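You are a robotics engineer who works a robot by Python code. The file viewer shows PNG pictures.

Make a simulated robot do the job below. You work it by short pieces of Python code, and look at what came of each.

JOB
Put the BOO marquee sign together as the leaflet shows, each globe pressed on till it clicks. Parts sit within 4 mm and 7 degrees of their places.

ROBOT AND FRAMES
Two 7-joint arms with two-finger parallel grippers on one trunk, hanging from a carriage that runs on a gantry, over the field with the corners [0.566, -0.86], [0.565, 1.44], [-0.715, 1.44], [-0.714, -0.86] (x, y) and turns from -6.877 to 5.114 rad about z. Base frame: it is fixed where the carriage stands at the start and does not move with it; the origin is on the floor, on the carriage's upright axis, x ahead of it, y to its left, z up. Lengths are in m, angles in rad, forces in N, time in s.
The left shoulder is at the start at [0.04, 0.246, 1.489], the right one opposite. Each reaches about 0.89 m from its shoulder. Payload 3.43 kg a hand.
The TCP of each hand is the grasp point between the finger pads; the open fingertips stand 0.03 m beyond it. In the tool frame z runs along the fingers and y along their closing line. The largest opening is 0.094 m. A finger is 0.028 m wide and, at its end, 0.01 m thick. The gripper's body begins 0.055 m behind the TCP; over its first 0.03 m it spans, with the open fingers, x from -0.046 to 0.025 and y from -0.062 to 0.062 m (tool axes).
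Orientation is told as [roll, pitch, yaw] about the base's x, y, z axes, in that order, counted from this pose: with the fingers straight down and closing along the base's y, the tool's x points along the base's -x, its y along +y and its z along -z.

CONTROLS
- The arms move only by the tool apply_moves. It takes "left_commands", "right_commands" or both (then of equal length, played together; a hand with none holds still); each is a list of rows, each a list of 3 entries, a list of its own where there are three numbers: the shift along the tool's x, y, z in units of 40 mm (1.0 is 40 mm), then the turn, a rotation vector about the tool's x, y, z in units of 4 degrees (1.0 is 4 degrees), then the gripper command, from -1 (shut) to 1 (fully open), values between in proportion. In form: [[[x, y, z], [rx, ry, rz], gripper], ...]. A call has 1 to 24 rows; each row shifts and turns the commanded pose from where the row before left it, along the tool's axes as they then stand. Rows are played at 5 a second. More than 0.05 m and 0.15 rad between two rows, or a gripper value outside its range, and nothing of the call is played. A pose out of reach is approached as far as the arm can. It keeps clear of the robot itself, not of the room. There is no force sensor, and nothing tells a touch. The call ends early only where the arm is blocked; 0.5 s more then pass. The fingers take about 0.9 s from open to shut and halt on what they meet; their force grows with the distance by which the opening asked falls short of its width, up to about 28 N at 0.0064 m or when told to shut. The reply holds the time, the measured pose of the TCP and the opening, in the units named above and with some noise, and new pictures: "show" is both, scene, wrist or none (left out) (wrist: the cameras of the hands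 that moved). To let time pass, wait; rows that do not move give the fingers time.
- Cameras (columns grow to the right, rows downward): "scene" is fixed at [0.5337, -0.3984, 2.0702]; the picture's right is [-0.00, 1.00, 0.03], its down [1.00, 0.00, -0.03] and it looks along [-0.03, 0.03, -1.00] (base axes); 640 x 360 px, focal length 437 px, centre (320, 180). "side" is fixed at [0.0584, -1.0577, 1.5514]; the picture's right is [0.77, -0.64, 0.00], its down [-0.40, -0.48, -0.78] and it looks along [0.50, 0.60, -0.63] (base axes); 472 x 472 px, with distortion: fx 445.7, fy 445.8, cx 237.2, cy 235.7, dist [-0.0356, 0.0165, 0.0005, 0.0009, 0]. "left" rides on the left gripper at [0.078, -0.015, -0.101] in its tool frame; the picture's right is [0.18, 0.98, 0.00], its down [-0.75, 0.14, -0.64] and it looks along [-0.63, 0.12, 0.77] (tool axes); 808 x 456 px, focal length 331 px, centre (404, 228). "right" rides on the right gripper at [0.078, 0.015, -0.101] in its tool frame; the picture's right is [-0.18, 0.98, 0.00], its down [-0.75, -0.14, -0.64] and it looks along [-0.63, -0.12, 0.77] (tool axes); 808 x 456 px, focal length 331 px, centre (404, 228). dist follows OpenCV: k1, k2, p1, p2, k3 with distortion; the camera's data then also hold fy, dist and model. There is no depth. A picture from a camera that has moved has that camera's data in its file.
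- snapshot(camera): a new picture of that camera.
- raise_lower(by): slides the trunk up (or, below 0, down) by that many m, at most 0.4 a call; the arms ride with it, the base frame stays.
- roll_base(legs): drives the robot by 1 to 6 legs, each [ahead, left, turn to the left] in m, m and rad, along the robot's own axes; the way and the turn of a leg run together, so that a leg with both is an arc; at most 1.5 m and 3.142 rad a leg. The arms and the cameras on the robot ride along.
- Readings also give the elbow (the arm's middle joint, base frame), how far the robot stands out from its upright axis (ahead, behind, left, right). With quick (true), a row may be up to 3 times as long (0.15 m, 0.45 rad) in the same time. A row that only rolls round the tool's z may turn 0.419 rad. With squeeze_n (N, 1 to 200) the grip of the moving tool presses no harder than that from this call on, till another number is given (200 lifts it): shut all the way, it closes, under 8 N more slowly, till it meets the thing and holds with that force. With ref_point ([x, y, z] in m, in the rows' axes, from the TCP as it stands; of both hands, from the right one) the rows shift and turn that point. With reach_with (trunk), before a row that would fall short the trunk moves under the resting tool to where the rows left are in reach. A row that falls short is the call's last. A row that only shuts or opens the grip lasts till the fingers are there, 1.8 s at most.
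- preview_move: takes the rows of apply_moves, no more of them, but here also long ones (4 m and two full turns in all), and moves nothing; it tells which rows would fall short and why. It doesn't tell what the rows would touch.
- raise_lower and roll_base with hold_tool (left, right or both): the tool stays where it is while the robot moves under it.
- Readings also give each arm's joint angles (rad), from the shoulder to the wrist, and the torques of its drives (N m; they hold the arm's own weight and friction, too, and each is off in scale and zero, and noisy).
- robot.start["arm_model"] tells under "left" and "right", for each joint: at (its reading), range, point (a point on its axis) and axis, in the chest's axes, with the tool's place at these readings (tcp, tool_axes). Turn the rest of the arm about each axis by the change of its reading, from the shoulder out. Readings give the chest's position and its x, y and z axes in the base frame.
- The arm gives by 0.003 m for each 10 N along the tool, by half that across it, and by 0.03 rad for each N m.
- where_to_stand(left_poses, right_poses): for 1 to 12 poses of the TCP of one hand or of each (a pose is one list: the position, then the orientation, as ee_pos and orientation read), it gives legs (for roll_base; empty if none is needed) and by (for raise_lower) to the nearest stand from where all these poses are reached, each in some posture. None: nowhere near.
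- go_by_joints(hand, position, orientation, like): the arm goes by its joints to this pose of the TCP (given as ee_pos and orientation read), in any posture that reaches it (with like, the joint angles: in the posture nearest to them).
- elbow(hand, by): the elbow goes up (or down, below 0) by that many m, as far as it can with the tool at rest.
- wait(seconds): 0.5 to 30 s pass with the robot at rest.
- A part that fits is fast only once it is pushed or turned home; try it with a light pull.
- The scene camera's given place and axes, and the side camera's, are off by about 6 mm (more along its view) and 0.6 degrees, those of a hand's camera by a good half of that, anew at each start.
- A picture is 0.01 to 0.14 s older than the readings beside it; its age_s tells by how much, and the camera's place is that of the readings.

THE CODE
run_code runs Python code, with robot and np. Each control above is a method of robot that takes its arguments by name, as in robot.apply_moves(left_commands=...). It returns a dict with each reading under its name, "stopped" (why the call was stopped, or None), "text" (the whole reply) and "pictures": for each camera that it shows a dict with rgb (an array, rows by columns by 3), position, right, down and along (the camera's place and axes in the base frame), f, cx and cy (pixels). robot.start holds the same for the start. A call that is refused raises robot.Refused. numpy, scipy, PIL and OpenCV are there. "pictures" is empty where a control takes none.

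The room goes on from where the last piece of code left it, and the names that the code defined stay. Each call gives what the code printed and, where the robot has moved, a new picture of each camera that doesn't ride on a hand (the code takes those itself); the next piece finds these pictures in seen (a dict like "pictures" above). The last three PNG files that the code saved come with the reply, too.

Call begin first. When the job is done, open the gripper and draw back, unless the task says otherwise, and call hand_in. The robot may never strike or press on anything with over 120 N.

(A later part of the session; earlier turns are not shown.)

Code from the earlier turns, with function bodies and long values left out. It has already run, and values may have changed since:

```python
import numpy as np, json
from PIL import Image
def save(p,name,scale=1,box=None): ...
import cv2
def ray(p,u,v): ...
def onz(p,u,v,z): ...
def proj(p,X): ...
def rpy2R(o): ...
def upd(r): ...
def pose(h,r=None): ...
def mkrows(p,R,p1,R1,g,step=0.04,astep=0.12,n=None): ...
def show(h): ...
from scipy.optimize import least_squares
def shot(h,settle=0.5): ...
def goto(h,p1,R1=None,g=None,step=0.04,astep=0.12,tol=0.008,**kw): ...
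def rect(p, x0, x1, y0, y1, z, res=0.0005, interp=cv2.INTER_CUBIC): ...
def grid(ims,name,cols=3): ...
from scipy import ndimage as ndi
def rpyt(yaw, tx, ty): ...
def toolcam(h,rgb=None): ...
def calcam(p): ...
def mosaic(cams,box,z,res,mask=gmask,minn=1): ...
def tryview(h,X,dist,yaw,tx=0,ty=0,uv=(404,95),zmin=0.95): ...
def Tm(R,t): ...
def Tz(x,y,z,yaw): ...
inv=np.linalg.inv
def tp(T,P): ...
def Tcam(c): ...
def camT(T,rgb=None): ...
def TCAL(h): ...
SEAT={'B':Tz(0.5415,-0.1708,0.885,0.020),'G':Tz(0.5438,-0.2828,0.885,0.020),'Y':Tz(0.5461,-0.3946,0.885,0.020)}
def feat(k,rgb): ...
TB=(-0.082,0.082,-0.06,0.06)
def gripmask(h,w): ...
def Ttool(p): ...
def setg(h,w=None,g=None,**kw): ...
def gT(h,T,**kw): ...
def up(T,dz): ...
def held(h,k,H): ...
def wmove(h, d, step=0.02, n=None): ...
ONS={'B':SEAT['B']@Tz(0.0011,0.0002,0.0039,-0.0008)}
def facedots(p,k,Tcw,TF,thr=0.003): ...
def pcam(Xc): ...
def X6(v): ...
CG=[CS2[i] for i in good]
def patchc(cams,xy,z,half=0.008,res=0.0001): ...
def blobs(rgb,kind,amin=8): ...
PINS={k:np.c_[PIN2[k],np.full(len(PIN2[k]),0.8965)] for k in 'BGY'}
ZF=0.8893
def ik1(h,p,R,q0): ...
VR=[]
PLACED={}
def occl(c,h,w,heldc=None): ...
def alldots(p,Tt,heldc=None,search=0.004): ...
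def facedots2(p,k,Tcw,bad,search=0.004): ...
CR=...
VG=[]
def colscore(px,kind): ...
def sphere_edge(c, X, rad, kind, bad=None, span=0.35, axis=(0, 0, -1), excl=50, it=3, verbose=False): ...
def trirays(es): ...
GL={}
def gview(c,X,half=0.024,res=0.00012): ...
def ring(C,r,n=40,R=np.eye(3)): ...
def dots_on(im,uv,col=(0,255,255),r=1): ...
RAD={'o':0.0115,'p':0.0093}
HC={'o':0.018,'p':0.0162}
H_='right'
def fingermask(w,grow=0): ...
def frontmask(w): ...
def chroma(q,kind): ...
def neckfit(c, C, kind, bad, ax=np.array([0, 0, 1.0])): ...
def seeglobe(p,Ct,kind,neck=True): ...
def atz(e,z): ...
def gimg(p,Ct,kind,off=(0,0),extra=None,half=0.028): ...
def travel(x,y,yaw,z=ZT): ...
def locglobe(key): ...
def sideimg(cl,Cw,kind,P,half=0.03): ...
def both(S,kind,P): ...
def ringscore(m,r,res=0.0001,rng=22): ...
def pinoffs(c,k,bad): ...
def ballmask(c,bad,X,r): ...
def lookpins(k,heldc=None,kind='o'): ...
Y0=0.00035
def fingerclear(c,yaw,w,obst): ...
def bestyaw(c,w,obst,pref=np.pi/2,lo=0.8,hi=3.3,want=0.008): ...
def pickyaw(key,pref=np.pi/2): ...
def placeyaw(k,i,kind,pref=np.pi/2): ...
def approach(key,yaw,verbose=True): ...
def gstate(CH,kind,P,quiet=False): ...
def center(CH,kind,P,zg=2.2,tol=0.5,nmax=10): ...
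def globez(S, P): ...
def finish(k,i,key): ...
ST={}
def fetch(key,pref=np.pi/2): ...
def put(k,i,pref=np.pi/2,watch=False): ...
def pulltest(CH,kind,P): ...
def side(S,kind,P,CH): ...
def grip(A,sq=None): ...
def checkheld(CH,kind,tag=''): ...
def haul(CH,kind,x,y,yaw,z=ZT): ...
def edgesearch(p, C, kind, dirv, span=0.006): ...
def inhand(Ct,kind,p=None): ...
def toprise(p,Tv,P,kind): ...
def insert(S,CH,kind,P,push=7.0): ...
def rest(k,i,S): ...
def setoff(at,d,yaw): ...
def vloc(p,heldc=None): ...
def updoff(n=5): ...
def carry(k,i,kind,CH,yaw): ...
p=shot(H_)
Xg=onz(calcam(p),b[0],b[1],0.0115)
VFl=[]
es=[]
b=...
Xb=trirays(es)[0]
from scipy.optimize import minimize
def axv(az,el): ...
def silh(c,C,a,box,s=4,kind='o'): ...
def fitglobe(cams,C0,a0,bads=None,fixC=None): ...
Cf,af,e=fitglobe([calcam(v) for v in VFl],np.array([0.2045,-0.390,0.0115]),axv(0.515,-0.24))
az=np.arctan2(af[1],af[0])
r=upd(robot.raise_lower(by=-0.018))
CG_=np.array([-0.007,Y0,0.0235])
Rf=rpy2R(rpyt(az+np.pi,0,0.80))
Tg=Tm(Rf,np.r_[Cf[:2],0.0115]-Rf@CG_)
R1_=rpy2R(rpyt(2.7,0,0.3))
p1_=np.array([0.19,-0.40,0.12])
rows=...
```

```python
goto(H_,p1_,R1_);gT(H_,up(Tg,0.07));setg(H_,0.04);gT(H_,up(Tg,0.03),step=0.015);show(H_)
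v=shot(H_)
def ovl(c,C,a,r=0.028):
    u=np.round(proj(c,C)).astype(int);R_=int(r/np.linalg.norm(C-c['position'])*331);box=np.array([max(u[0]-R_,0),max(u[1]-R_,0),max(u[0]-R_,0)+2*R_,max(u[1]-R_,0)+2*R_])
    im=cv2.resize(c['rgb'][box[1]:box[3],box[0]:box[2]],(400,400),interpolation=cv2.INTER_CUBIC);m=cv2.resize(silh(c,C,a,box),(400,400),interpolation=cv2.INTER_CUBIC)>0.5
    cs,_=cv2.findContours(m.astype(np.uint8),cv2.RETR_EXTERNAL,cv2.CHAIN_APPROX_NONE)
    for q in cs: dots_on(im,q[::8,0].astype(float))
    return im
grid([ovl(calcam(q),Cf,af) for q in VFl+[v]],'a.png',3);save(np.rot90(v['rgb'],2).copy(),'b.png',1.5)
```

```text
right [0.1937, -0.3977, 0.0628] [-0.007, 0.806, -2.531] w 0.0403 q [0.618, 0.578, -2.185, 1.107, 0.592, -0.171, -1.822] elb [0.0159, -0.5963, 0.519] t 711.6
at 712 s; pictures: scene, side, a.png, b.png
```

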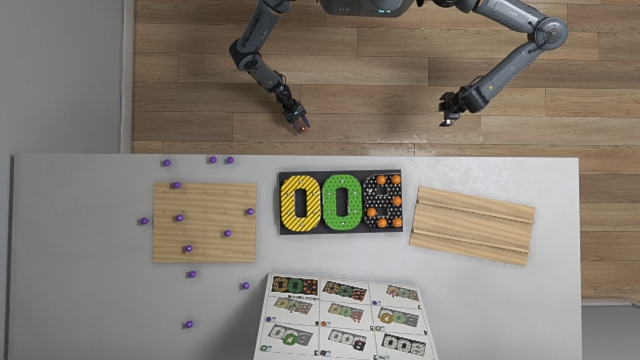

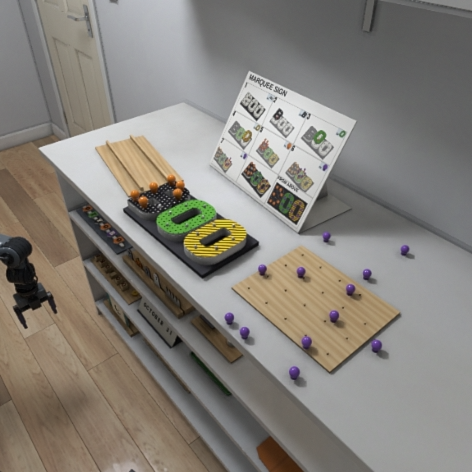

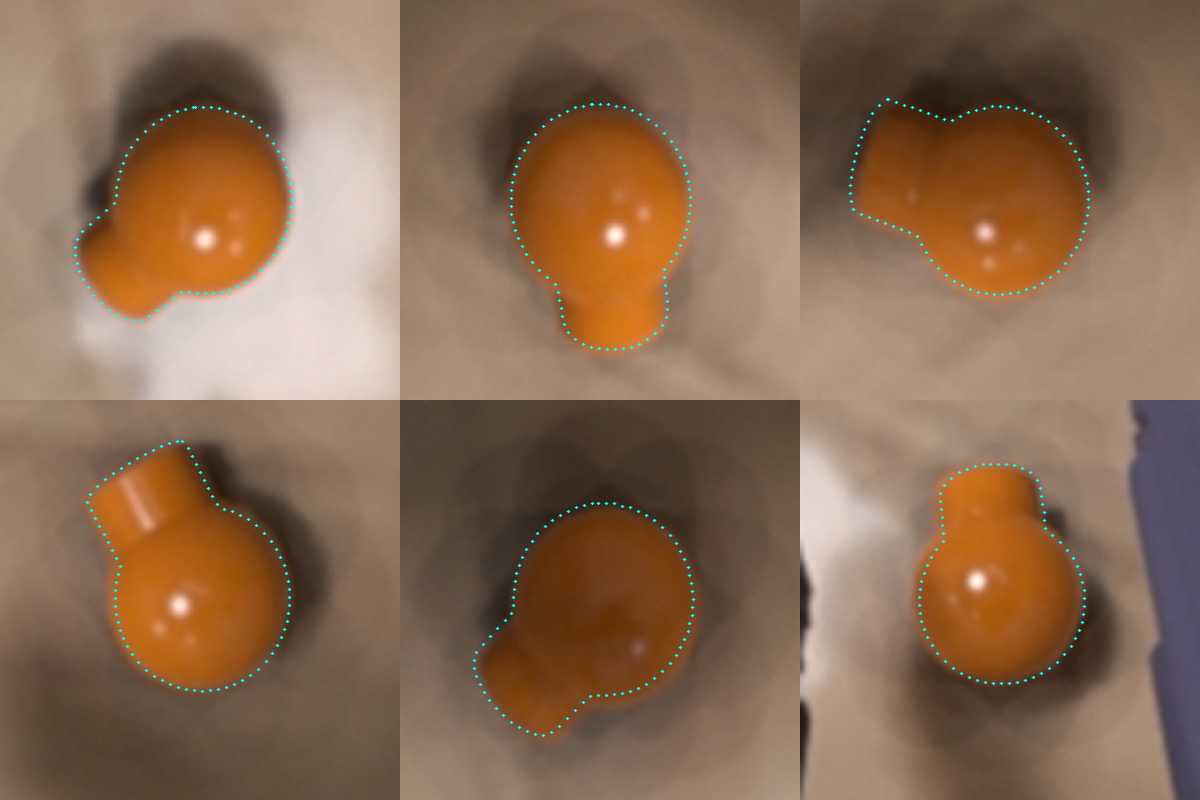

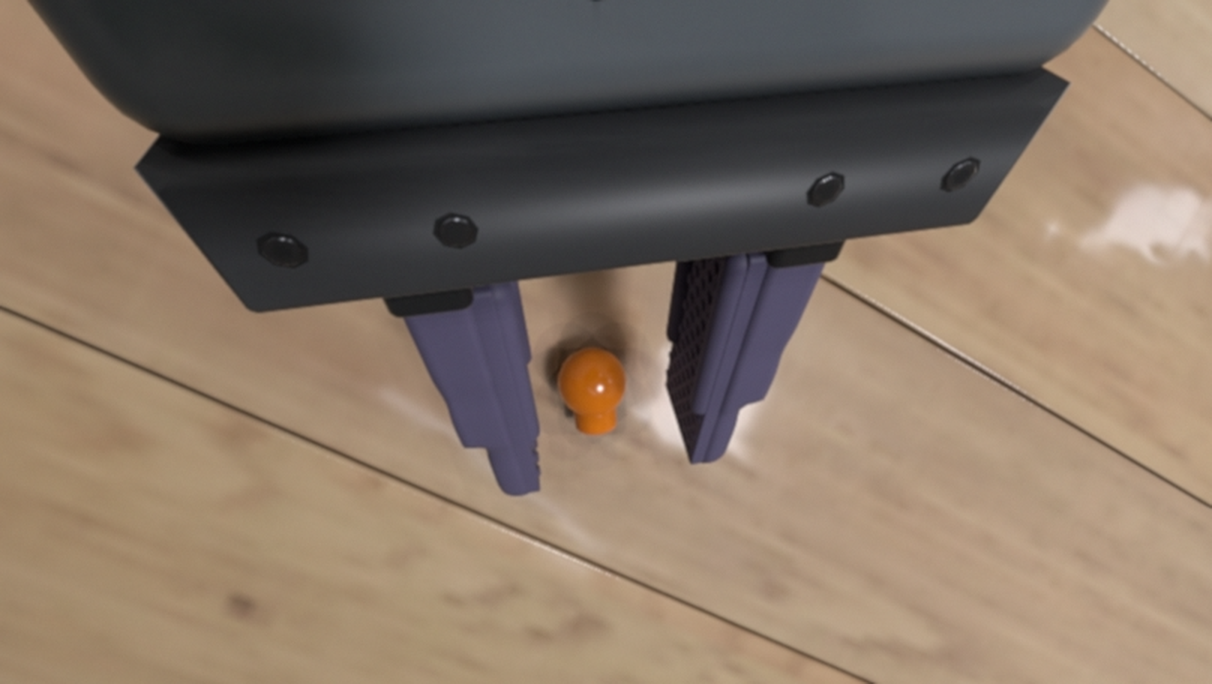

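```python
def floorloc():
    v=shot(H_);c=calcam(v);Tt=Ttool(v);e=sphere_edge(c,Cf,0.0115,'o',frontmask(v['r']['right_gripper_width']),axis=af,excl=60)
    X=e['o']+e['n']*(0.0118-e['o'][2])/e['n'][2];d=X-tp(Tt,CG_);low=tp(Tt,[-0.014,0,0.03])[2]
    print('to go',(d*1000).round(2),'in tool',(tp(inv(Tt),X)*1000).round(2),e['N'],'low corner',round(low*1000,1),v['r']['right_joint torques'][:4]);return v,d,Tt,X
v,d,Tt,X=floorloc();wmove(H_,d*[0.8,0.8,1]+[0,0,0.012],step=0.006)
v,d,Tt,X=floorloc();wmove(H_,d*[0.6,0.6,1]+[0,0,0.004],step=0.003)
for i in range(6):
    v,d,Tt,X=floorloc();dt=Tt[:3,:3].T@d
    if abs(dt[1])<0.0005 and np.abs(d).max()<0.0009: break
    wmove(H_,d*(0.8 if i==0 else 0.6),step=0.002)
else: v,d,Tt,X=floorloc()
CT=tp(inv(Tt),X);i0=ovl(calcam(v),X,af)
setg(H_,0.028);setg(H_,g=-1,squeeze_n=12);v1=shot(H_);print(v1['r']['right_gripper_width'])
wmove(H_,[0,0,0.01],step=0.004);v2=shot(H_);print(v2['r']['right_gripper_width'])
at=Tt[:3,:3].T@af;CT[1]=Y0
grid([i0,ovl(toolcam(H_,v1['rgb']),CT,at),ovl(toolcam(H_,v2['rgb']),CT,at)],'a.png',3)
```

```text
to go [ -0.41   0.51 -30.8 ] in tool [-29.25  -0.17  44.81] 48 low corner 33.1 [10.25, 4.89, 3.53, 2.77]
to go [ -0.07  -1.24 -11.85] in tool [-16.09   1.37  31.14] 44 low corner 14.1 [10.16, 4.76, 3.32, 2.35]
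to go [ 0.87  1.19 -6.25] in tool [-10.54  -0.09  28.84] 44 low corner 8.5 [10.2, 4.25, 3.08, 2.32]
to go [-0.42  0.29 -2.02] in tool [-8.58 -0.12 24.77] 43 low corner 4.3 [9.98, 4.5, 3.03, 2.12]
to go [-0.55  0.01  0.29] in tool [-7.09  0.03 22.98] 37 low corner 2.0 [10.06, 4.27, 3.0, 2.15]
0.0229
0.0229
at 722 s; pictures: scene, side, a.png
```

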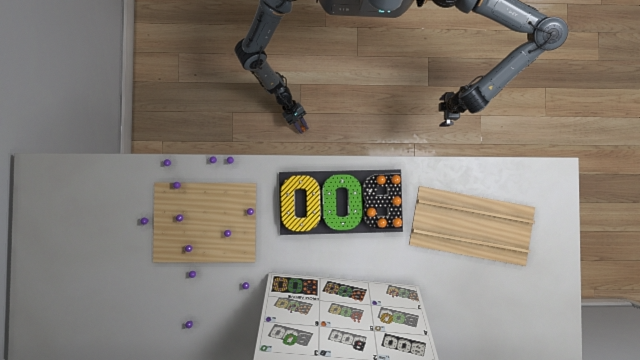

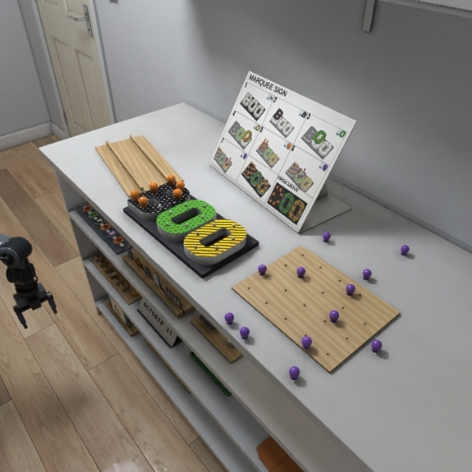

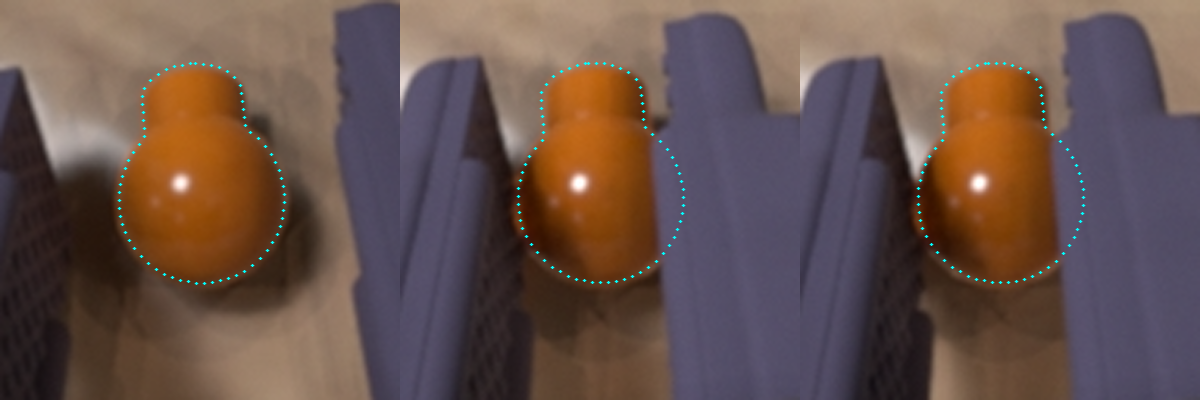

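```python
ims=[]
def chk(tag):
    v=shot(H_);w=v['r']['right_gripper_width'];ims.append(ovl(toolcam(H_,v['rgb']),CT,at));print(tag,w,v['r']['right_ee_pos'],v['r']['stopped'])
    if abs(w-0.0229)>0.001: raise RuntimeError('hold')
try:
    wmove(H_,[-0.01,-0.005,0.06],step=0.015);chk('up')
    assert goto(H_,[0.18,-0.41,0.2],rpy2R(rpyt(2.8,0,0.3)),step=0.02,astep=0.08);chk('mid')
    assert goto(H_,[0.185,-0.44,0.37],rpy2R([0,0,np.pi/2]),step=0.02,astep=0.08);chk('high')
    r=upd(robot.raise_lower(by=0.33));chk('trunk1')
    r=upd(robot.raise_lower(by=0.318));chk('trunk2');print(r['text'])
finally: grid(ims,'a.png',3)
```

```text
up 0.0229 [0.1844, -0.4004, 0.1028] None
mid 0.0229 [0.1797, -0.412, 0.1993] None
high 0.0229 [0.1852, -0.4407, 0.371] None
trunk1 0.0229 [0.1842, -0.4407, 0.701] None
trunk2 0.0229 [0.1852, -0.4399, 1.0188] None
time_s: 740.9
left_ee_pos: [0.1882, 0.1689, 1.0396]
left_orientation: [0.001, 0.001, -1.581]
left_gripper_width: 0.0939
left_joint angles: [1.646, 1.241, -2.065, 2.108, -1.192, -0.19, 0.834]
left_joint torques: [14.35, -0.16, 7.88, 0.43, -0.17, 0.06, 0.1]
left_elbow: [0.0185, 0.3685, 1.4157]
right_ee_pos: [0.1852, -0.4399, 1.0186]
right_orientation: [0.005, 0.002, 1.563]
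right_gripper_width: 0.0229
right_joint angles: [1.297, 0.937, -1.702, 2.082, -1.34, -0.309, 1.105]
right_joint torques: [15.05, 2.25, 8.78, 3.36, -0.22, 0.28, -0.01]
right_elbow: [0.0742, -0.6916, 1.3555]
trunk travel left (down, up): [-0.653, 0.128]
robot x, y, heading: [-0.1706, -0.1897, -0.021]
stands out: [0.448, 0.094, 0.635, 0.571]
chest position: [-0.1723, -0.1859, 1.419]
chest axes: [[0.9998, -0.0206, 0.0], [0.0206, 0.9998, 0.0], [0.0, 0.0, 1.0]]
at 741 s; pictures: scene, side, a.png
```

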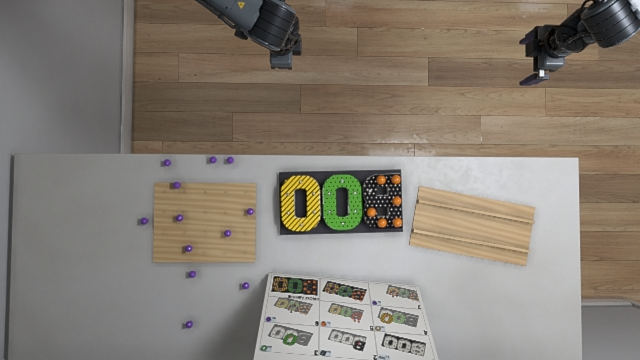

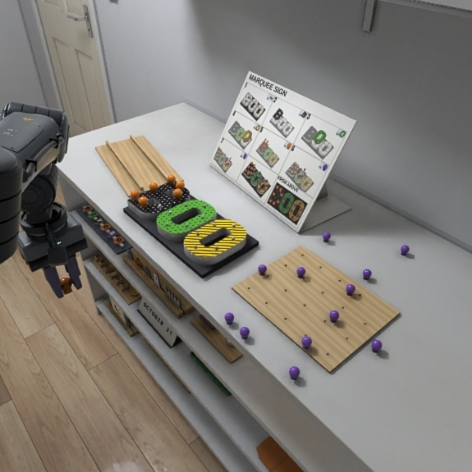

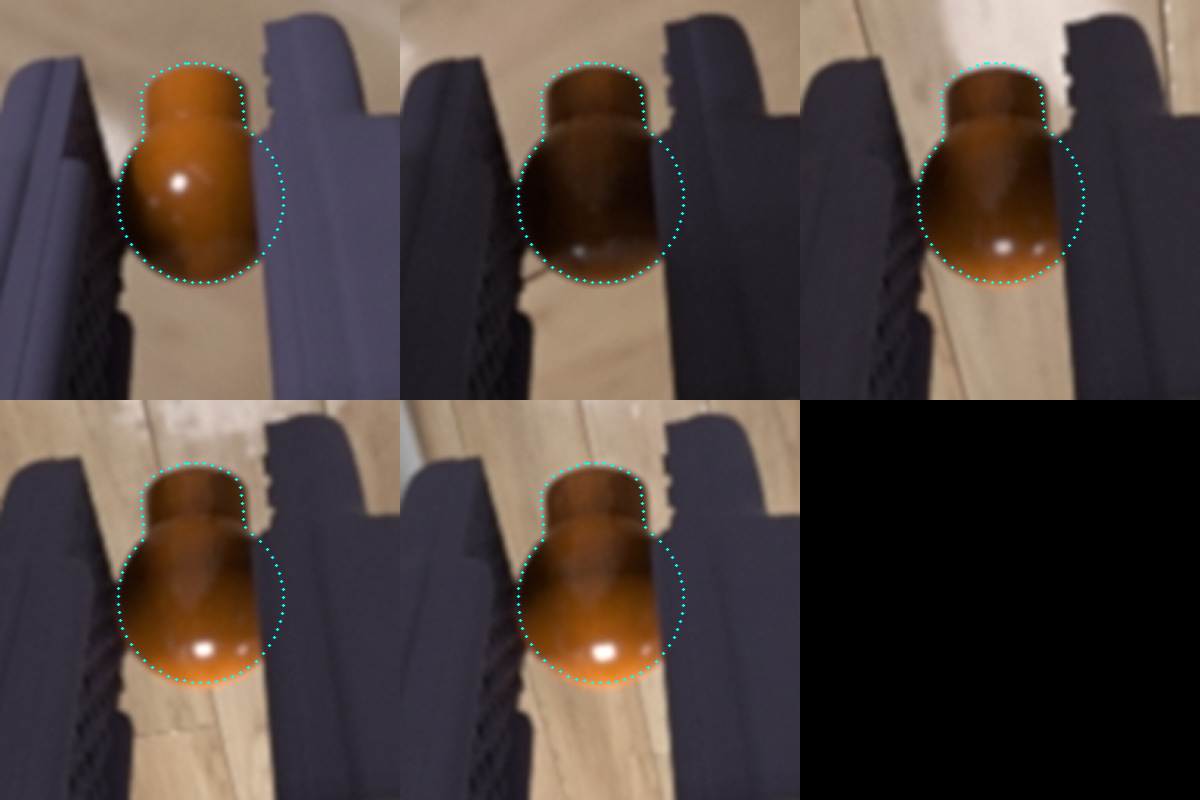

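```python
ims=[]
r=upd(robot.roll_base(legs=[[0.372,0,0]]));chk('rolled');print(r['robot x, y, heading'])
phi=np.arctan2(at[0],at[2]);Rs_=rpy2R(rpyt(np.pi/2,0,-phi-0.02));print(phi,Rs_@at)
Xs=np.array([0.688,-0.42,0.868]);Ts=Tm(Rs_,Xs-Rs_@CT);print(Ts[:3,3],'low corner',tp(Ts,[0.014,0,0.03]))
pv=robot.preview_move(right_commands=mkrows(*pose(H_),up(Ts,0.08)[:3,3],Rs_,-1,0.05,0.15)+mkrows(up(Ts,0.08)[:3,3],Rs_,Ts[:3,3],Rs_,-1))['text'];print(pv)
if 'every row' in pv:
    assert gT(H_,up(Ts,0.08),step=0.02,astep=0.08);chk('above')
    assert gT(H_,up(Ts,0.008),step=0.012);chk('near')
    v=shot(H_);print(tp(Ttool(v),CT),Ttool(v)[:3,:3]@at);show(H_)
grid(ims,'a.png',3)
```

```text
rolled 0.0229 [0.5558, -0.4445, 1.0187] None
[0.1996, -0.1935, -0.011]
0.42195474727613547 [ 0.0013  0.02   -0.9998]
[ 0.6883 -0.4362  0.8857] low corner [ 0.6883 -0.4361  0.8526]
every row is in reach
above 0.0229 [0.6873, -0.4353, 0.966] None
near 0.0229 [0.6894, -0.4371, 0.8908] None
[ 0.6886 -0.4209  0.8742] [-0.0052  0.0177 -0.9998]
right [0.6893, -0.4373, 0.8907] [0.008, -0.441, 1.569] w 0.0229 q [1.086, 0.747, -1.696, 1.274, -0.831, 0.19, 0.476] elb [0.4681, -0.6511, 1.2869] t 750.6
at 751 s; pictures: scene, side, a.png
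```

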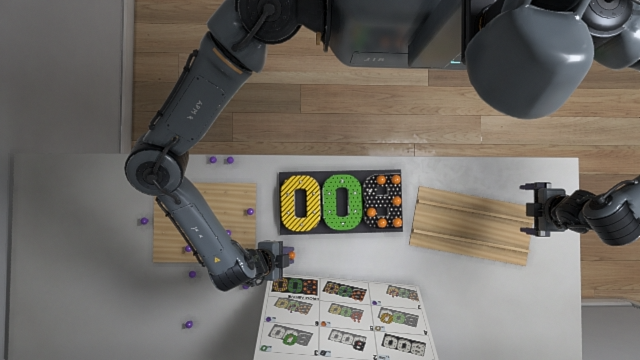

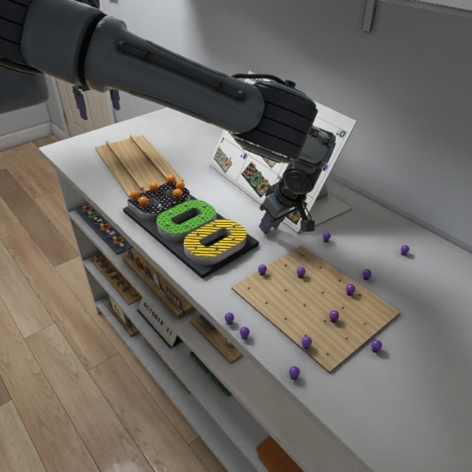

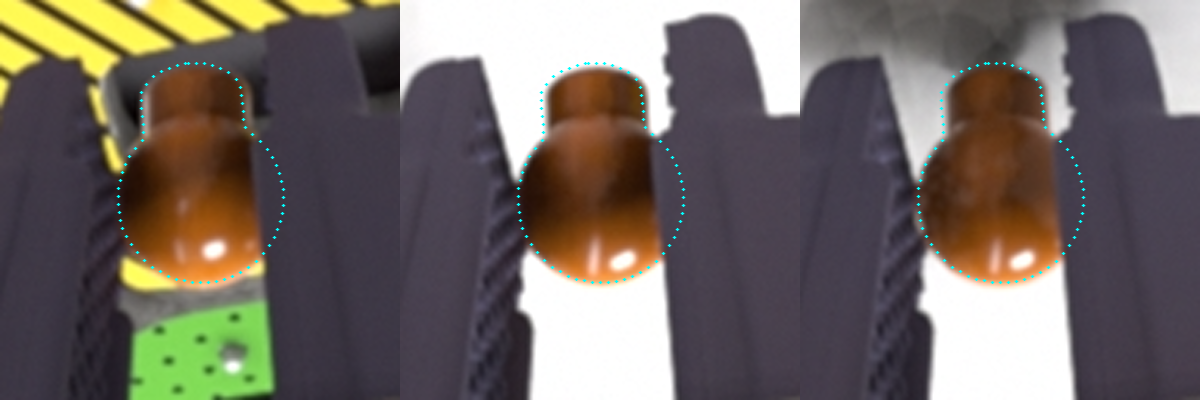

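```python
ims=[]
for i in range(6):
    v=shot(H_);z=tp(Ttool(v),CT)[2];print(round(z,4),v['r']['right_joint torques'][:4])
    if z<0.8686: break
    wmove(H_,[0,0,-max(min(z-0.8683,0.003),0.0007)],step=0.001)
chk('down');setg(H_,0.0265,squeeze_n=12);v=shot(H_);ims.append(ovl(toolcam(H_,v['rgb']),CT,at))
setg(H_,0.04);v=shot(H_);ims.append(ovl(toolcam(H_,v['rgb']),CT,at));Xs=tp(Ttool(v),CT)
wmove(H_,[0,0,0.06],step=0.012);v=shot(H_);ims.append(ovl(calcam(v),np.r_[Xs[:2],0.868],np.array([0,0,-1.])))
grid(ims,'a.png',4);print(Xs)
```

```text
0.8742 [18.42, 3.82, 8.52, 2.39]
0.8729 [18.72, 4.03, 8.49, 2.58]
0.8698 [18.87, 3.65, 8.36, 2.38]
0.8693 [18.63, 3.62, 8.44, 2.45]
0.8685 [17.67, 3.53, 7.66, 2.19]
down 0.0229 [0.6904, -0.437, 0.8857] None
[ 0.6893 -0.4203  0.867 ]
at 761 s; pictures: scene, side, a.png
```

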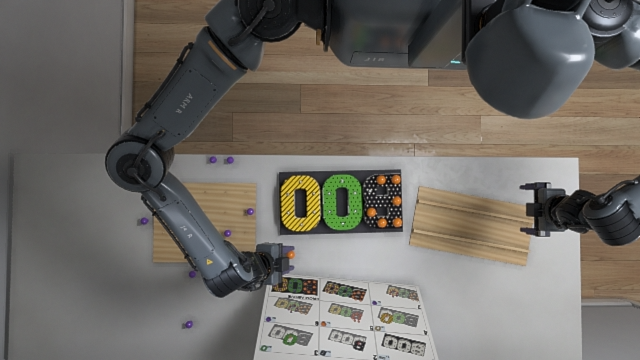

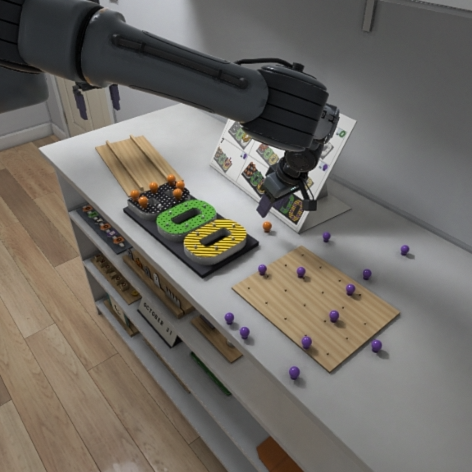

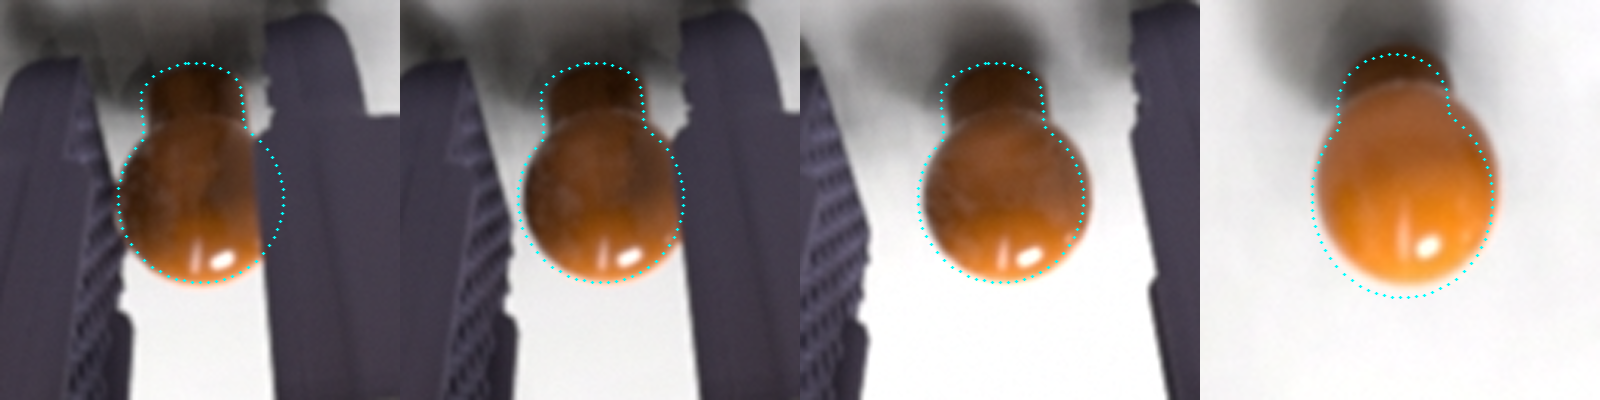

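```python
GL['o',4]=np.array([0.690,-0.4215,0.868])
goto(H_,[0.685,-0.425,0.975],rpy2R([0,0,np.pi/2]),astep=0.08)
fetch(('o',4));ims=put('B',4);updoff();grid(ims,'a.png',3)
```

```text
pick ('o', 4) [ 0.69  -0.422  0.868] yaw 1.55 clear 0.0311
 globe in tool [-0.53 -0.1  20.32] by size [-0.72 -0.14 20.65] 33 0.15 tries 5
 gripped [-0.53  0.35 20.32] lifted [[-0.43, 0.35, 20.29], [-0.43, 0.35, 20.29], [-0.43, 0.35, 20.29]] 28.0 0.0225 [0.0225, 0.0225, 0.0225]
place B 4 yaw 1.8 clear 0.009 CH [-0.46  0.35 20.29]
 carry [([-0.0, 0.0], 0.0225), ([-0.1, 0.0], 0.0225), ([-0.3, 0.0], 0.0225), ([-0.4, 0.0], 0.0225), ([-0.3, 0.0], 0.0225)]
 dots 29 0.06 vis-read [ 2.09 -0.95 -0.95] pins {4: ([0.55, -0.05], 0.18)}
 pin shifted by [ 0.55 -0.05]
 centred [-0.41 -0.1   3.25] tilt [-4.  2.] ref 30 tries 2
 neck-pin [-0.53 -0.07  0.08] tilt [-4.  2.] inhand [-0.3  0. ] ref 29 0.04 tq [16.65, -1.87, 8.55, 3.49]
 neck-pin [-0.19  0.68 -1.25] tilt [-2.  2.] inhand [-0.4  0. ] ref 29 0.04 tq [16.34, -2.14, 9.23, 3.62]
 neck-pin [-0.76  0.29 -4.3 ] tilt [-1.  3.] inhand [-0.3  0. ] ref 29 0.05 tq [15.78, -3.4, 9.16, 4.07]
 neck-pin [-0.5   0.33 -5.82] tilt [-1.  2.] inhand [-0.3  0. ] ref 29 0.04 tq [16.18, -3.09, 9.28, 3.72]
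 neck-pin [-0.29 -0.33 -6.98] tilt [ 0. -1.] inhand [-0.5  0. ] ref 28 0.03 tq [12.34, -2.08, 5.43, 0.88]
 pull: hand rose 3.5, globe above seat 0.4 -> 0.4, width 0.0234 FAST
 sign offset (vis-read) [ 2.78 -0.47  0.06  0.66 -0.77 -7.8 ]
at 805 s; pictures: scene, side, a.png
```

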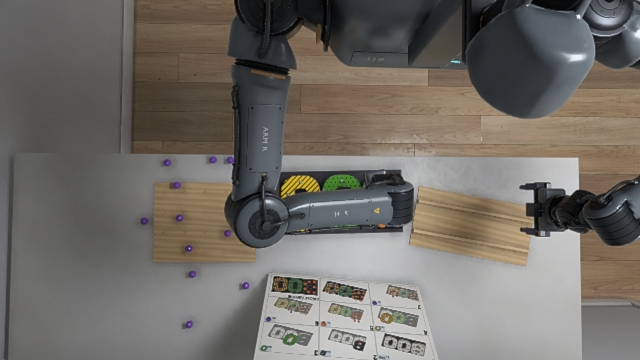

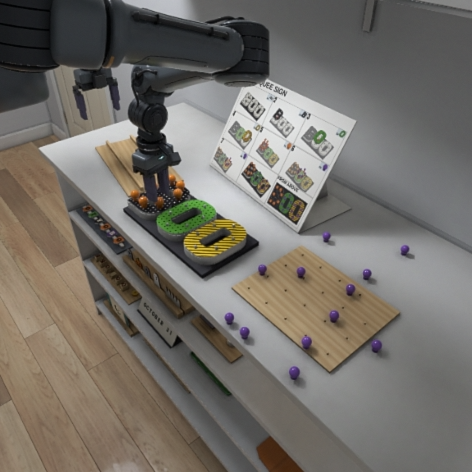

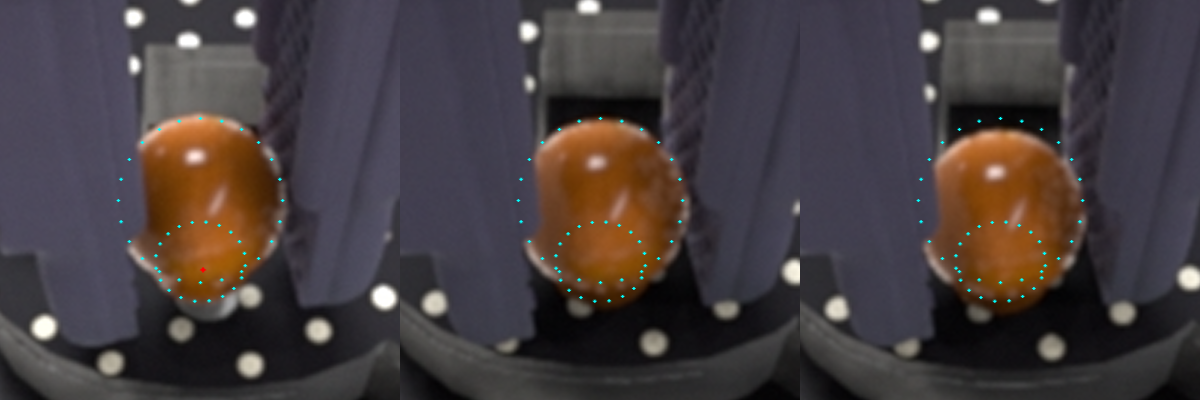

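```python
CGs=[calcam(p) for p in VG];boxP=(0.40,0.80,-0.86,-0.47)
Mb=mosaic(CGs,boxP,0.859,0.0004,mask=gripmask('right',0.094))
for k,X in GL.items(): cv2.circle(Mb,(int((boxP[3]-X[1])/0.0004),int((boxP[1]-X[0])/0.0004)),23,(255,0,0),1)
Image.fromarray(Mb).save('a.png')
```

```text
at 805 s; pictures: a.png
```

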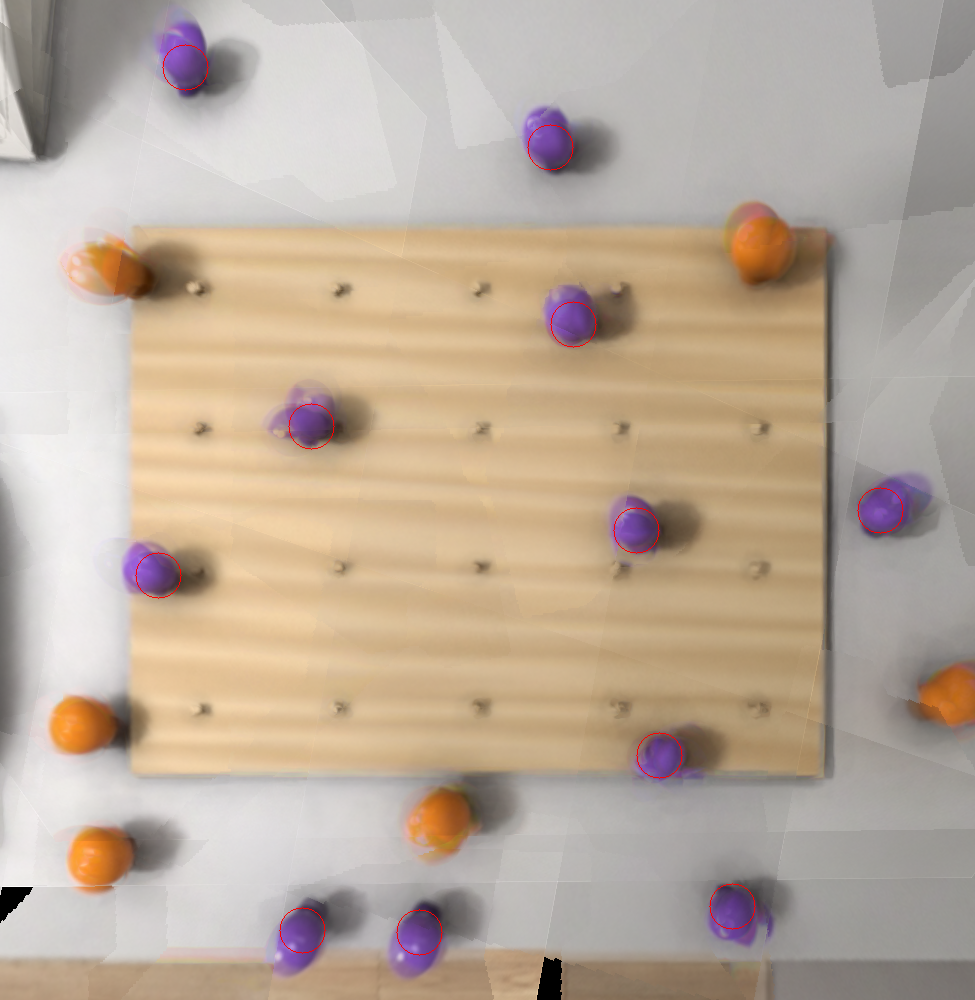

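```python
PEGS=[(x,y) for x in (0.6844,0.6288,0.5728,0.5168) for y in (-0.55,-0.606,-0.662,-0.718,-0.774)]
def pickyaw(key,pref=np.pi/2):
    X=GL[key];R_=RAD[key[0]];ob=[(Y,RAD[k[0]]) for k,Y in GL.items() if k!=key]+[((x,-0.456),0.001) for x in np.arange(0.455,0.64,0.005)]
    soft=[(q,0.002) for q in PEGS] if X[2]>0.87 else [((x,-0.8),0.0) for x in np.arange(0.49,0.71,0.005)]
    ys=np.arange(0.8,2.6,0.05);cl=np.array([fingerclear(X,y,2*R_+0.016,ob) for y in ys]);cs=np.array([min(fingerclear(X,y,w,soft) for w in (2*R_,2*R_+0.016)) for y in ys])
    i=(np.minimum(cl,0.012)*1000+np.minimum(cs,0.002)*150-np.abs(ys-pref)).argmax();return float(ys[i]),float(cl[i])
DEP=0.021
print({k:np.round(pickyaw(k),3).tolist() for k in GL})
key=('p',3);y,cl=pickyaw(key);A=approach(key,y)
print(inhand(A['Ct'],'p',A['p'])[1:]);grid([gimg(A['p'],A['Ct'],'p')],'a.png',1)
```

```text
{('p', 0): [1.55, 0.047], ('p', 1): [1.55, 0.028], ('p', 2): [1.55, 0.028], ('p', 3): [1.55, 0.047], ('p', 4): [1.55, 0.111], ('p', 5): [1.55, 0.033], ('p', 6): [1.55, 0.046], ('p', 7): [1.45, 0.027], ('p', 8): [1.55, 0.026], ('p', 9): [1.55, 0.033], ('p', 10): [1.55, 0.074], ('p', 11): [1.55, 0.099]}
 globe in tool [-0.13  0.32 20.26] by size [-0.39  0.27 20.71] 43 0.12 tries 2
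(array([-0.0001,  0.0003,  0.0203]), None, {'N': 28.3})
at 815 s; pictures: scene, side, a.png
```

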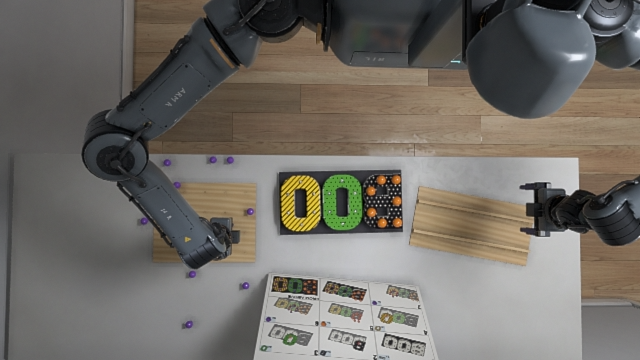

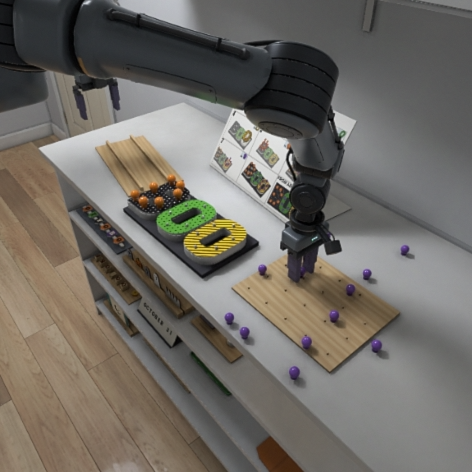

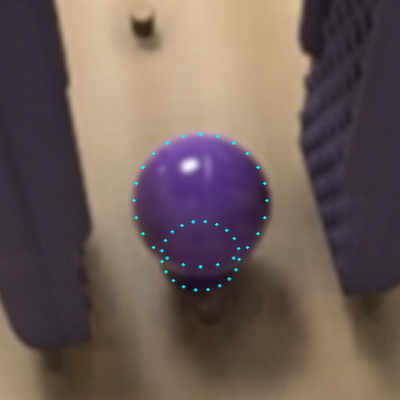

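```python
REFS='G'
def alldots(p,Tt,heldc=None,search=0.004):
    h=p['h'];Tc=Tt@TCAL(h);bad=occl(camT(Tc),h,p['r'][h+'_gripper_width'],heldc);o=[facedots2(p,k,Tc,bad,search) for k in REFS]
    if sum(len(a) for a,b in o)<10 and REFS=='G': o.append(facedots2(p,'B',Tc,bad,search))
    return np.vstack([a for a,b in o]),np.vstack([b for a,b in o])
p,CH=grip(A);ST.update(A=A,CH=CH,key=key,pg=p)
ims=put('G',1);updoff();grid(ims,'a.png',3)
```

```text
gripped [-0.13  0.35 20.26] lifted [[-0.03, 0.35, 20.23], [-0.03, 0.35, 20.23], [-0.03, 0.35, 20.23]] 22.3 0.0187 [0.0187, 0.0187, 0.0187]
place G 1 yaw 1.55 clear 0.0186 CH [-0.06  0.35 20.23]
 carry [([0.2, 0.0], 0.0187), ([-0.2, 0.0], 0.0187), ([-0.3, 0.0], 0.0187), ([-0.4, 0.0], 0.0187)]
 dots 28 0.03 vis-read [ 2.45 -1.92  0.5 ] pins {0: ([0.05, -0.05], 0.19), 1: ([-0.05, 0.15], 0.19), 3: ([-0.1, 0.05], 0.21), 5: ([-0.05, -0.05], 0.2)}
 centred [0.05 0.23 1.81] tilt [-4. -2.] ref 22 tries 4
 neck-pin [-0.26 -0.33  1.3 ] tilt [-4. -1.] inhand [-0.5  0. ] ref 22 0.03 tq [17.98, -1.44, 8.77, 3.16]
 neck-pin [-0.07  0.63 -1.77] tilt [-4. -1.] inhand [-0.4  0. ] ref 22 0.03 tq [17.9, -0.74, 8.89, 3.17]
 neck-pin [-0.07  0.54 -3.87] tilt [-4. -1.] inhand [-0.4  0. ] ref 22 0.03 tq [18.0, -1.18, 8.76, 3.2]
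 neck-pin [-0.7  -0.28 -5.95] tilt [-5. -1.] inhand [-0.3  0. ] ref 22 0.03 tq [17.34, -1.51, 8.19, 3.35]
 neck-pin [-0.21 -0.06 -7.12] tilt [ 4. -5.] inhand [-0.3  0. ] ref 23 0.04 tq [13.6, -0.66, 4.95, 0.05]
 pull: hand rose 3.2, globe above seat 0.8 -> 0.6, width 0.0196 FAST
 sign offset (vis-read) [ 2.04 -1.07 -0.1   0.08 -0.34 -7.12]
at 846 s; pictures: scene, side, a.png
```

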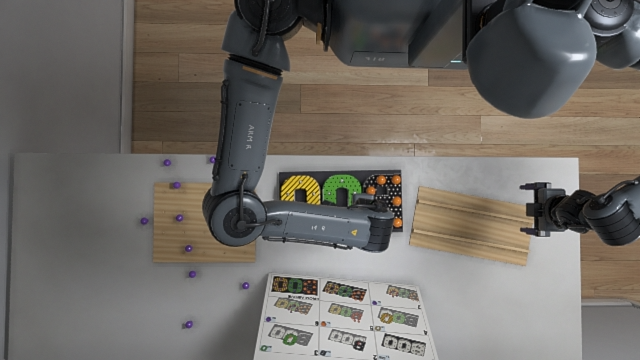

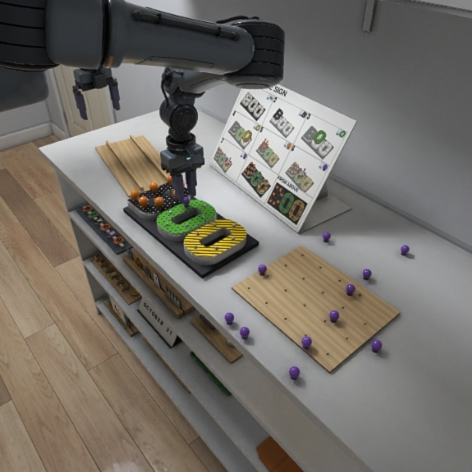

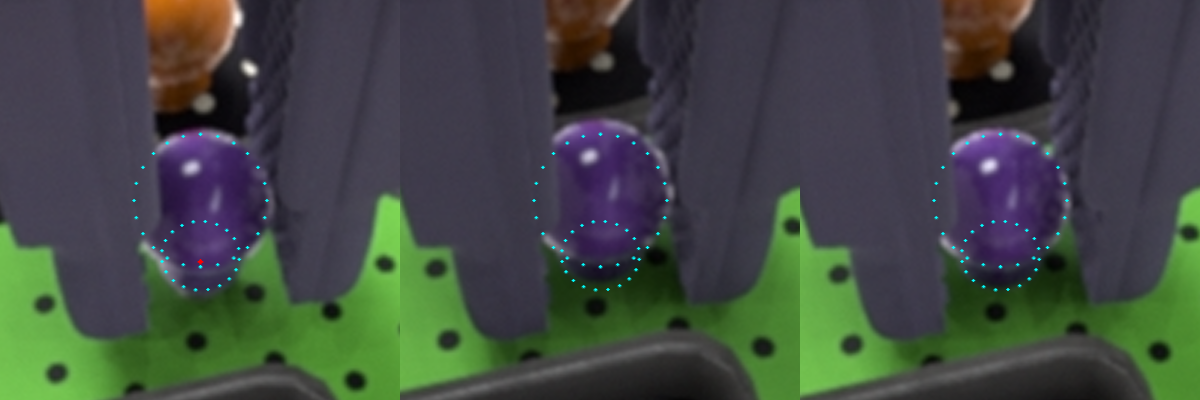

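```python
ONS['Y']=SEAT['Y']@Tz(0,0,ZF-0.885,0)
cams=[camT(inv(ONS['Y'])@Tcam(c),c['rgb']) for c in CG]
im=mosaic(cams,TB,0,0.0002);X,Y=np.meshgrid(np.arange(TB[1],TB[0],-0.0002),np.arange(TB[3],TB[2],-0.0002),indexing='ij')
sh=ndi.binary_closing(feat('Y',im)>35,iterations=25)&(np.abs(Y)<0.056)
pl_=tp(inv(ONS['Y']),PINS['Y']);nearpin=np.zeros_like(sh)
for q in pl_: nearpin|=np.hypot(X-q[0],Y-q[1])<0.0065
# stripes as analytic lines: fit direction, period and phase in the interior
inner=ndi.binary_erosion(sh|nearpin,iterations=16)&~nearpin;g=im[...,0].astype(float);g=g/cv2.GaussianBlur(g,(0,0),40)
def amp(x): return ((g[inner]-g[inner].mean())*np.exp(-2j*np.pi*(X[inner]*np.cos(x[0])+Y[inner]*np.sin(x[0]))/x[1])).mean()
best=max(((abs(amp([a,T_])),a,T_) for a in np.arange(0.7,0.88,0.02) for T_ in np.arange(0.009,0.0135,0.0002)));s=minimize(lambda x:-abs(amp([x[0],x[1]/100])),[best[1],best[2]*100],method='Nelder-Mead',options=dict(xatol=1e-5,fatol=1e-9))
SA,SP=s.x[0],s.x[1]/100;S0_=(-np.angle(amp([SA,SP]))/(2*np.pi)+0.5)*SP;print(SA,SP,S0_)
sn=np.array([np.cos(SA),np.sin(SA),0]);st=np.array([-np.sin(SA),np.cos(SA),0]);SPT=[]
for j in range(-9,10):
    for t in np.arange(-0.1,0.1,0.004):
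        q=sn*(S0_+j*SP)+st*t;ok=True
        for dq in (0*sn,sn*0.003,-sn*0.003):
            r_,c_=int((TB[1]-(q+dq)[0])/0.0002),int((TB[3]-(q+dq)[1])/0.0002);ok&=0<=r_<inner.shape[0] and 0<=c_<inner.shape[1] and bool(inner[r_,c_])
        if ok: SPT.append(q)
SPT=np.array(SPT);print(len(SPT))
# outline points half-way between the stripes
def edgeoff(img_fn,P,N_,half=0.003):
    ts=np.linspace(-half,half,61);w=img_fn(P[:,None,:]+ts[None,:,None]*N_[:,None,:]);gq=-np.gradient(ndi.gaussian_filter1d(w,2,axis=1,mode='nearest'),axis=1)
    j=gq.argmax(1);ww=np.maximum(gq-0.5*gq.max(1,keepdims=True),0)*(np.abs(np.arange(61)-j[:,None])<12)
    return (ww*ts).sum(1)/np.maximum(ww.sum(1),1e-9),w[:,:8].mean(1)-w[:,-8:].mean(1),(j>3)&(j<57)
yel=lambda rgb:(rgb[...,0].astype(np.float32)+rgb[...,1])/2-rgb[...,2]
cs,_=cv2.findContours(cv2.GaussianBlur((sh|nearpin).astype(np.float32),(0,0),8).__gt__(0.5).astype(np.uint8),cv2.RETR_LIST,cv2.CHAIN_APPROX_NONE)
sm=cv2.GaussianBlur((sh|nearpin).astype(np.float32),(0,0),14);gy,gx=np.gradient(sm);EP=[];EN=[]
for c_ in cs:
    if len(c_)<300: continue
    for u,v in c_[::8,0]:
        q=np.array([TB[1]-v*0.0002,TB[3]-u*0.0002,0]);n_=np.array([gy[v,u],gx[v,u],0]);n_/=np.linalg.norm(n_)
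        ph=lambda z:abs(((z@sn-S0_)/SP)%1-0.5)*SP
        if max(ph(q),ph(q-n_*0.002),ph(q+n_*0.0005))<0.0028: EP.append(q);EN.append(n_)
EP=np.array(EP);EN=np.array(EN);yim=yel(im)
o,a,ok=edgeoff(lambda Q:ndi.map_coordinates(yim,[(TB[1]-Q[...,0])/0.0002,(TB[3]-Q[...,1])/0.0002],order=1),EP,EN,0.002);ok&=a>60
EP=(EP+EN*o[:,None])[ok];EN=EN[ok];print(len(EP))
vi_=im.copy();dots_on(vi_,np.c_[(TB[3]-SPT[:,1])/0.0002,(TB[1]-SPT[:,0])/0.0002],(0,255,255),2);dots_on(vi_,np.c_[(TB[3]-EP[:,1])/0.0002,(TB[1]-EP[:,0])/0.0002],(255,0,0),2);Image.fromarray(vi_).save('a.png')
def ylines(p,Tcw,bad):
    # measured points (pixels) with the face-plane line each must lie on
    c=camT(inv(ONS['Y'])@Tcw,p['rgb']);out=[]
    def vis(P,N_,h):
        ok=np.ones(len(P),bool)
        for t in(-h,0,h):
            Q=P+N_*t;z=(Q-c['position'])@c['along'];uv=proj(c,Q);k=(z>0.04)&(uv[:,0]>3)&(uv[:,0]<804)&(uv[:,1]>3)&(uv[:,1]<452)
            k[k]&=~bad[np.round(uv[k,1]).astype(int),np.round(uv[k,0]).astype(int)];ok&=k
        return ok
    def samp(img): return lambda Q:(lambda uv:ndi.map_coordinates(img,[uv[...,1],uv[...,0]],order=1))(proj(c,Q))
    ok=vis(SPT,np.tile(sn,(len(SPT),1)),0.0045);P=SPT[ok]
    if len(P):
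        ts=np.linspace(-0.0045,0.0045,61);w=samp(p['rgb'][...,0].astype(np.float32))(P[:,None]+ts[None,:,None]*sn);hi=np.percentile(w,80,axis=1,keepdims=True);lo=w.min(1,keepdims=True)
        ww=np.maximum((hi+lo)/2-w,0);t=(ww*ts).sum(1)/np.maximum(ww.sum(1),1e-9);k=(lo[:,0]<0.55*hi[:,0])&(ww[:,0]==0)&(ww[:,-1]==0)
        out.append((P[k],np.tile(sn,(k.sum(),1)),proj(c,(P+t[:,None]*sn)[k]),np.full(k.sum(),0.00012)))
    ok=vis(EP,EN,0.003);P=EP[ok];N_=EN[ok]
    if len(P):
        t,a,k=edgeoff(samp(yel(p['rgb'])),P,N_);k&=a>30
        out.append((P[k],N_[k],proj(c,(P+t[:,None]*N_)[k]),np.full(k.sum(),0.0003)))
    if not out: return None
    return [np.concatenate([o[j] for o in out]) for j in range(4)]
def solveloc(p,Tt,heldc,useY=True,usedots=True):
    h=p['h'];C=TCAL(h);T=Tt
    for rep in range(2 if useY else 1):
        hw=None if heldc is None else tp(T,heldc);P,uv=alldots(p,T,hw,search=0.003) if usedots else (np.zeros((0,3)),np.zeros((0,2)))
        L=ylines(p,T@C,occl(camT(T@C),h,p['r'][h+'_gripper_width'],hw)) if useY else None
        def f(x):
            Tc=Tt@X6(x[:6])@C;r=[((pcam(tp(inv(Tc),P))-uv)/0.15).ravel(),x[:6]/np.r_[[0.0008]*3,[0.0012,0.0012,0.003]],[x[6]/0.0002]]
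            if L is not None:
                Ty=inv(ONS['Y'])@Tc;d=np.c_[(L[2]-[404,228])/331.2,np.ones(len(L[2]))]@Ty[:3,:3].T;Q=Ty[:3,3]-d*(Ty[2,3]/d[:,2:]);r.append((((Q-L[0])*L[1]).sum(1)-x[6]*(L[3]>0.0002))/L[3])
            return np.concatenate(r)
        s=least_squares(f,np.zeros(7),loss='soft_l1',x_scale=1e-3);T=Tt@X6(s.x[:6])
    sd_=np.sqrt(np.diag(inv(s.jac.T@s.jac)))[:3].max()
    return T,len(P)+(0 if L is None else len(L[0])//3),float(np.median(np.abs(s.fun))),sd_
_pl=dict(PLACED);PLACED.clear();rng=np.random.default_rng(0)
for i,(p_,c) in enumerate(zip(VR,CR)):
    Ttrue=Tcam(c)@inv(TCAL(H_));Tn=Ttrue@X6(np.r_[rng.normal(0,0.0006,3),rng.normal(0,0.001,3)]);T,n,r_,sd_=solveloc(p_,Tn,None,usedots=False)
    if n>12: q=tp(inv(Ttrue),ONS['Y'][:3,3]);print(i,n,round(r_,2),round(sd_*1000,2),'err at face',((tp(T,q)-ONS['Y'][:3,3])*1000).round(2))
PLACED.update(_pl)
```

```text
0.7846370198454472 0.009893012050605075 0.009136361399610939
164
151
2 72 0.3 0.24 err at face [-0.01  0.07  0.24]
3 69 0.25 0.22 err at face [-0.02 -0.03 -0.02]
4 51 0.16 0.37 err at face [ 0.   -0.22 -0.18]
12 45 0.21 0.31 err at face [-0.05 -0.18 -0.19]
13 50 0.2 0.24 err at face [ 0.09 -0.18 -0.26]
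14 40 0.19 0.22 err at face [ 0.05 -0.09 -0.3 ]
15 47 0.23 0.37 err at face [ 0.06 -0.01  0.22]
16 56 0.27 0.21 err at face [-0.04 -0.11 -0.05]
17 33 0.31 0.26 err at face [-0.04 -0.19 -0.31]
18 55 0.3 0.21 err at face [-0.05 -0.05 -0.12]
19 36 0.32 0.28 err at face [ 0.01 -0.09 -0.45]
at 846 s; pictures: a.png
```

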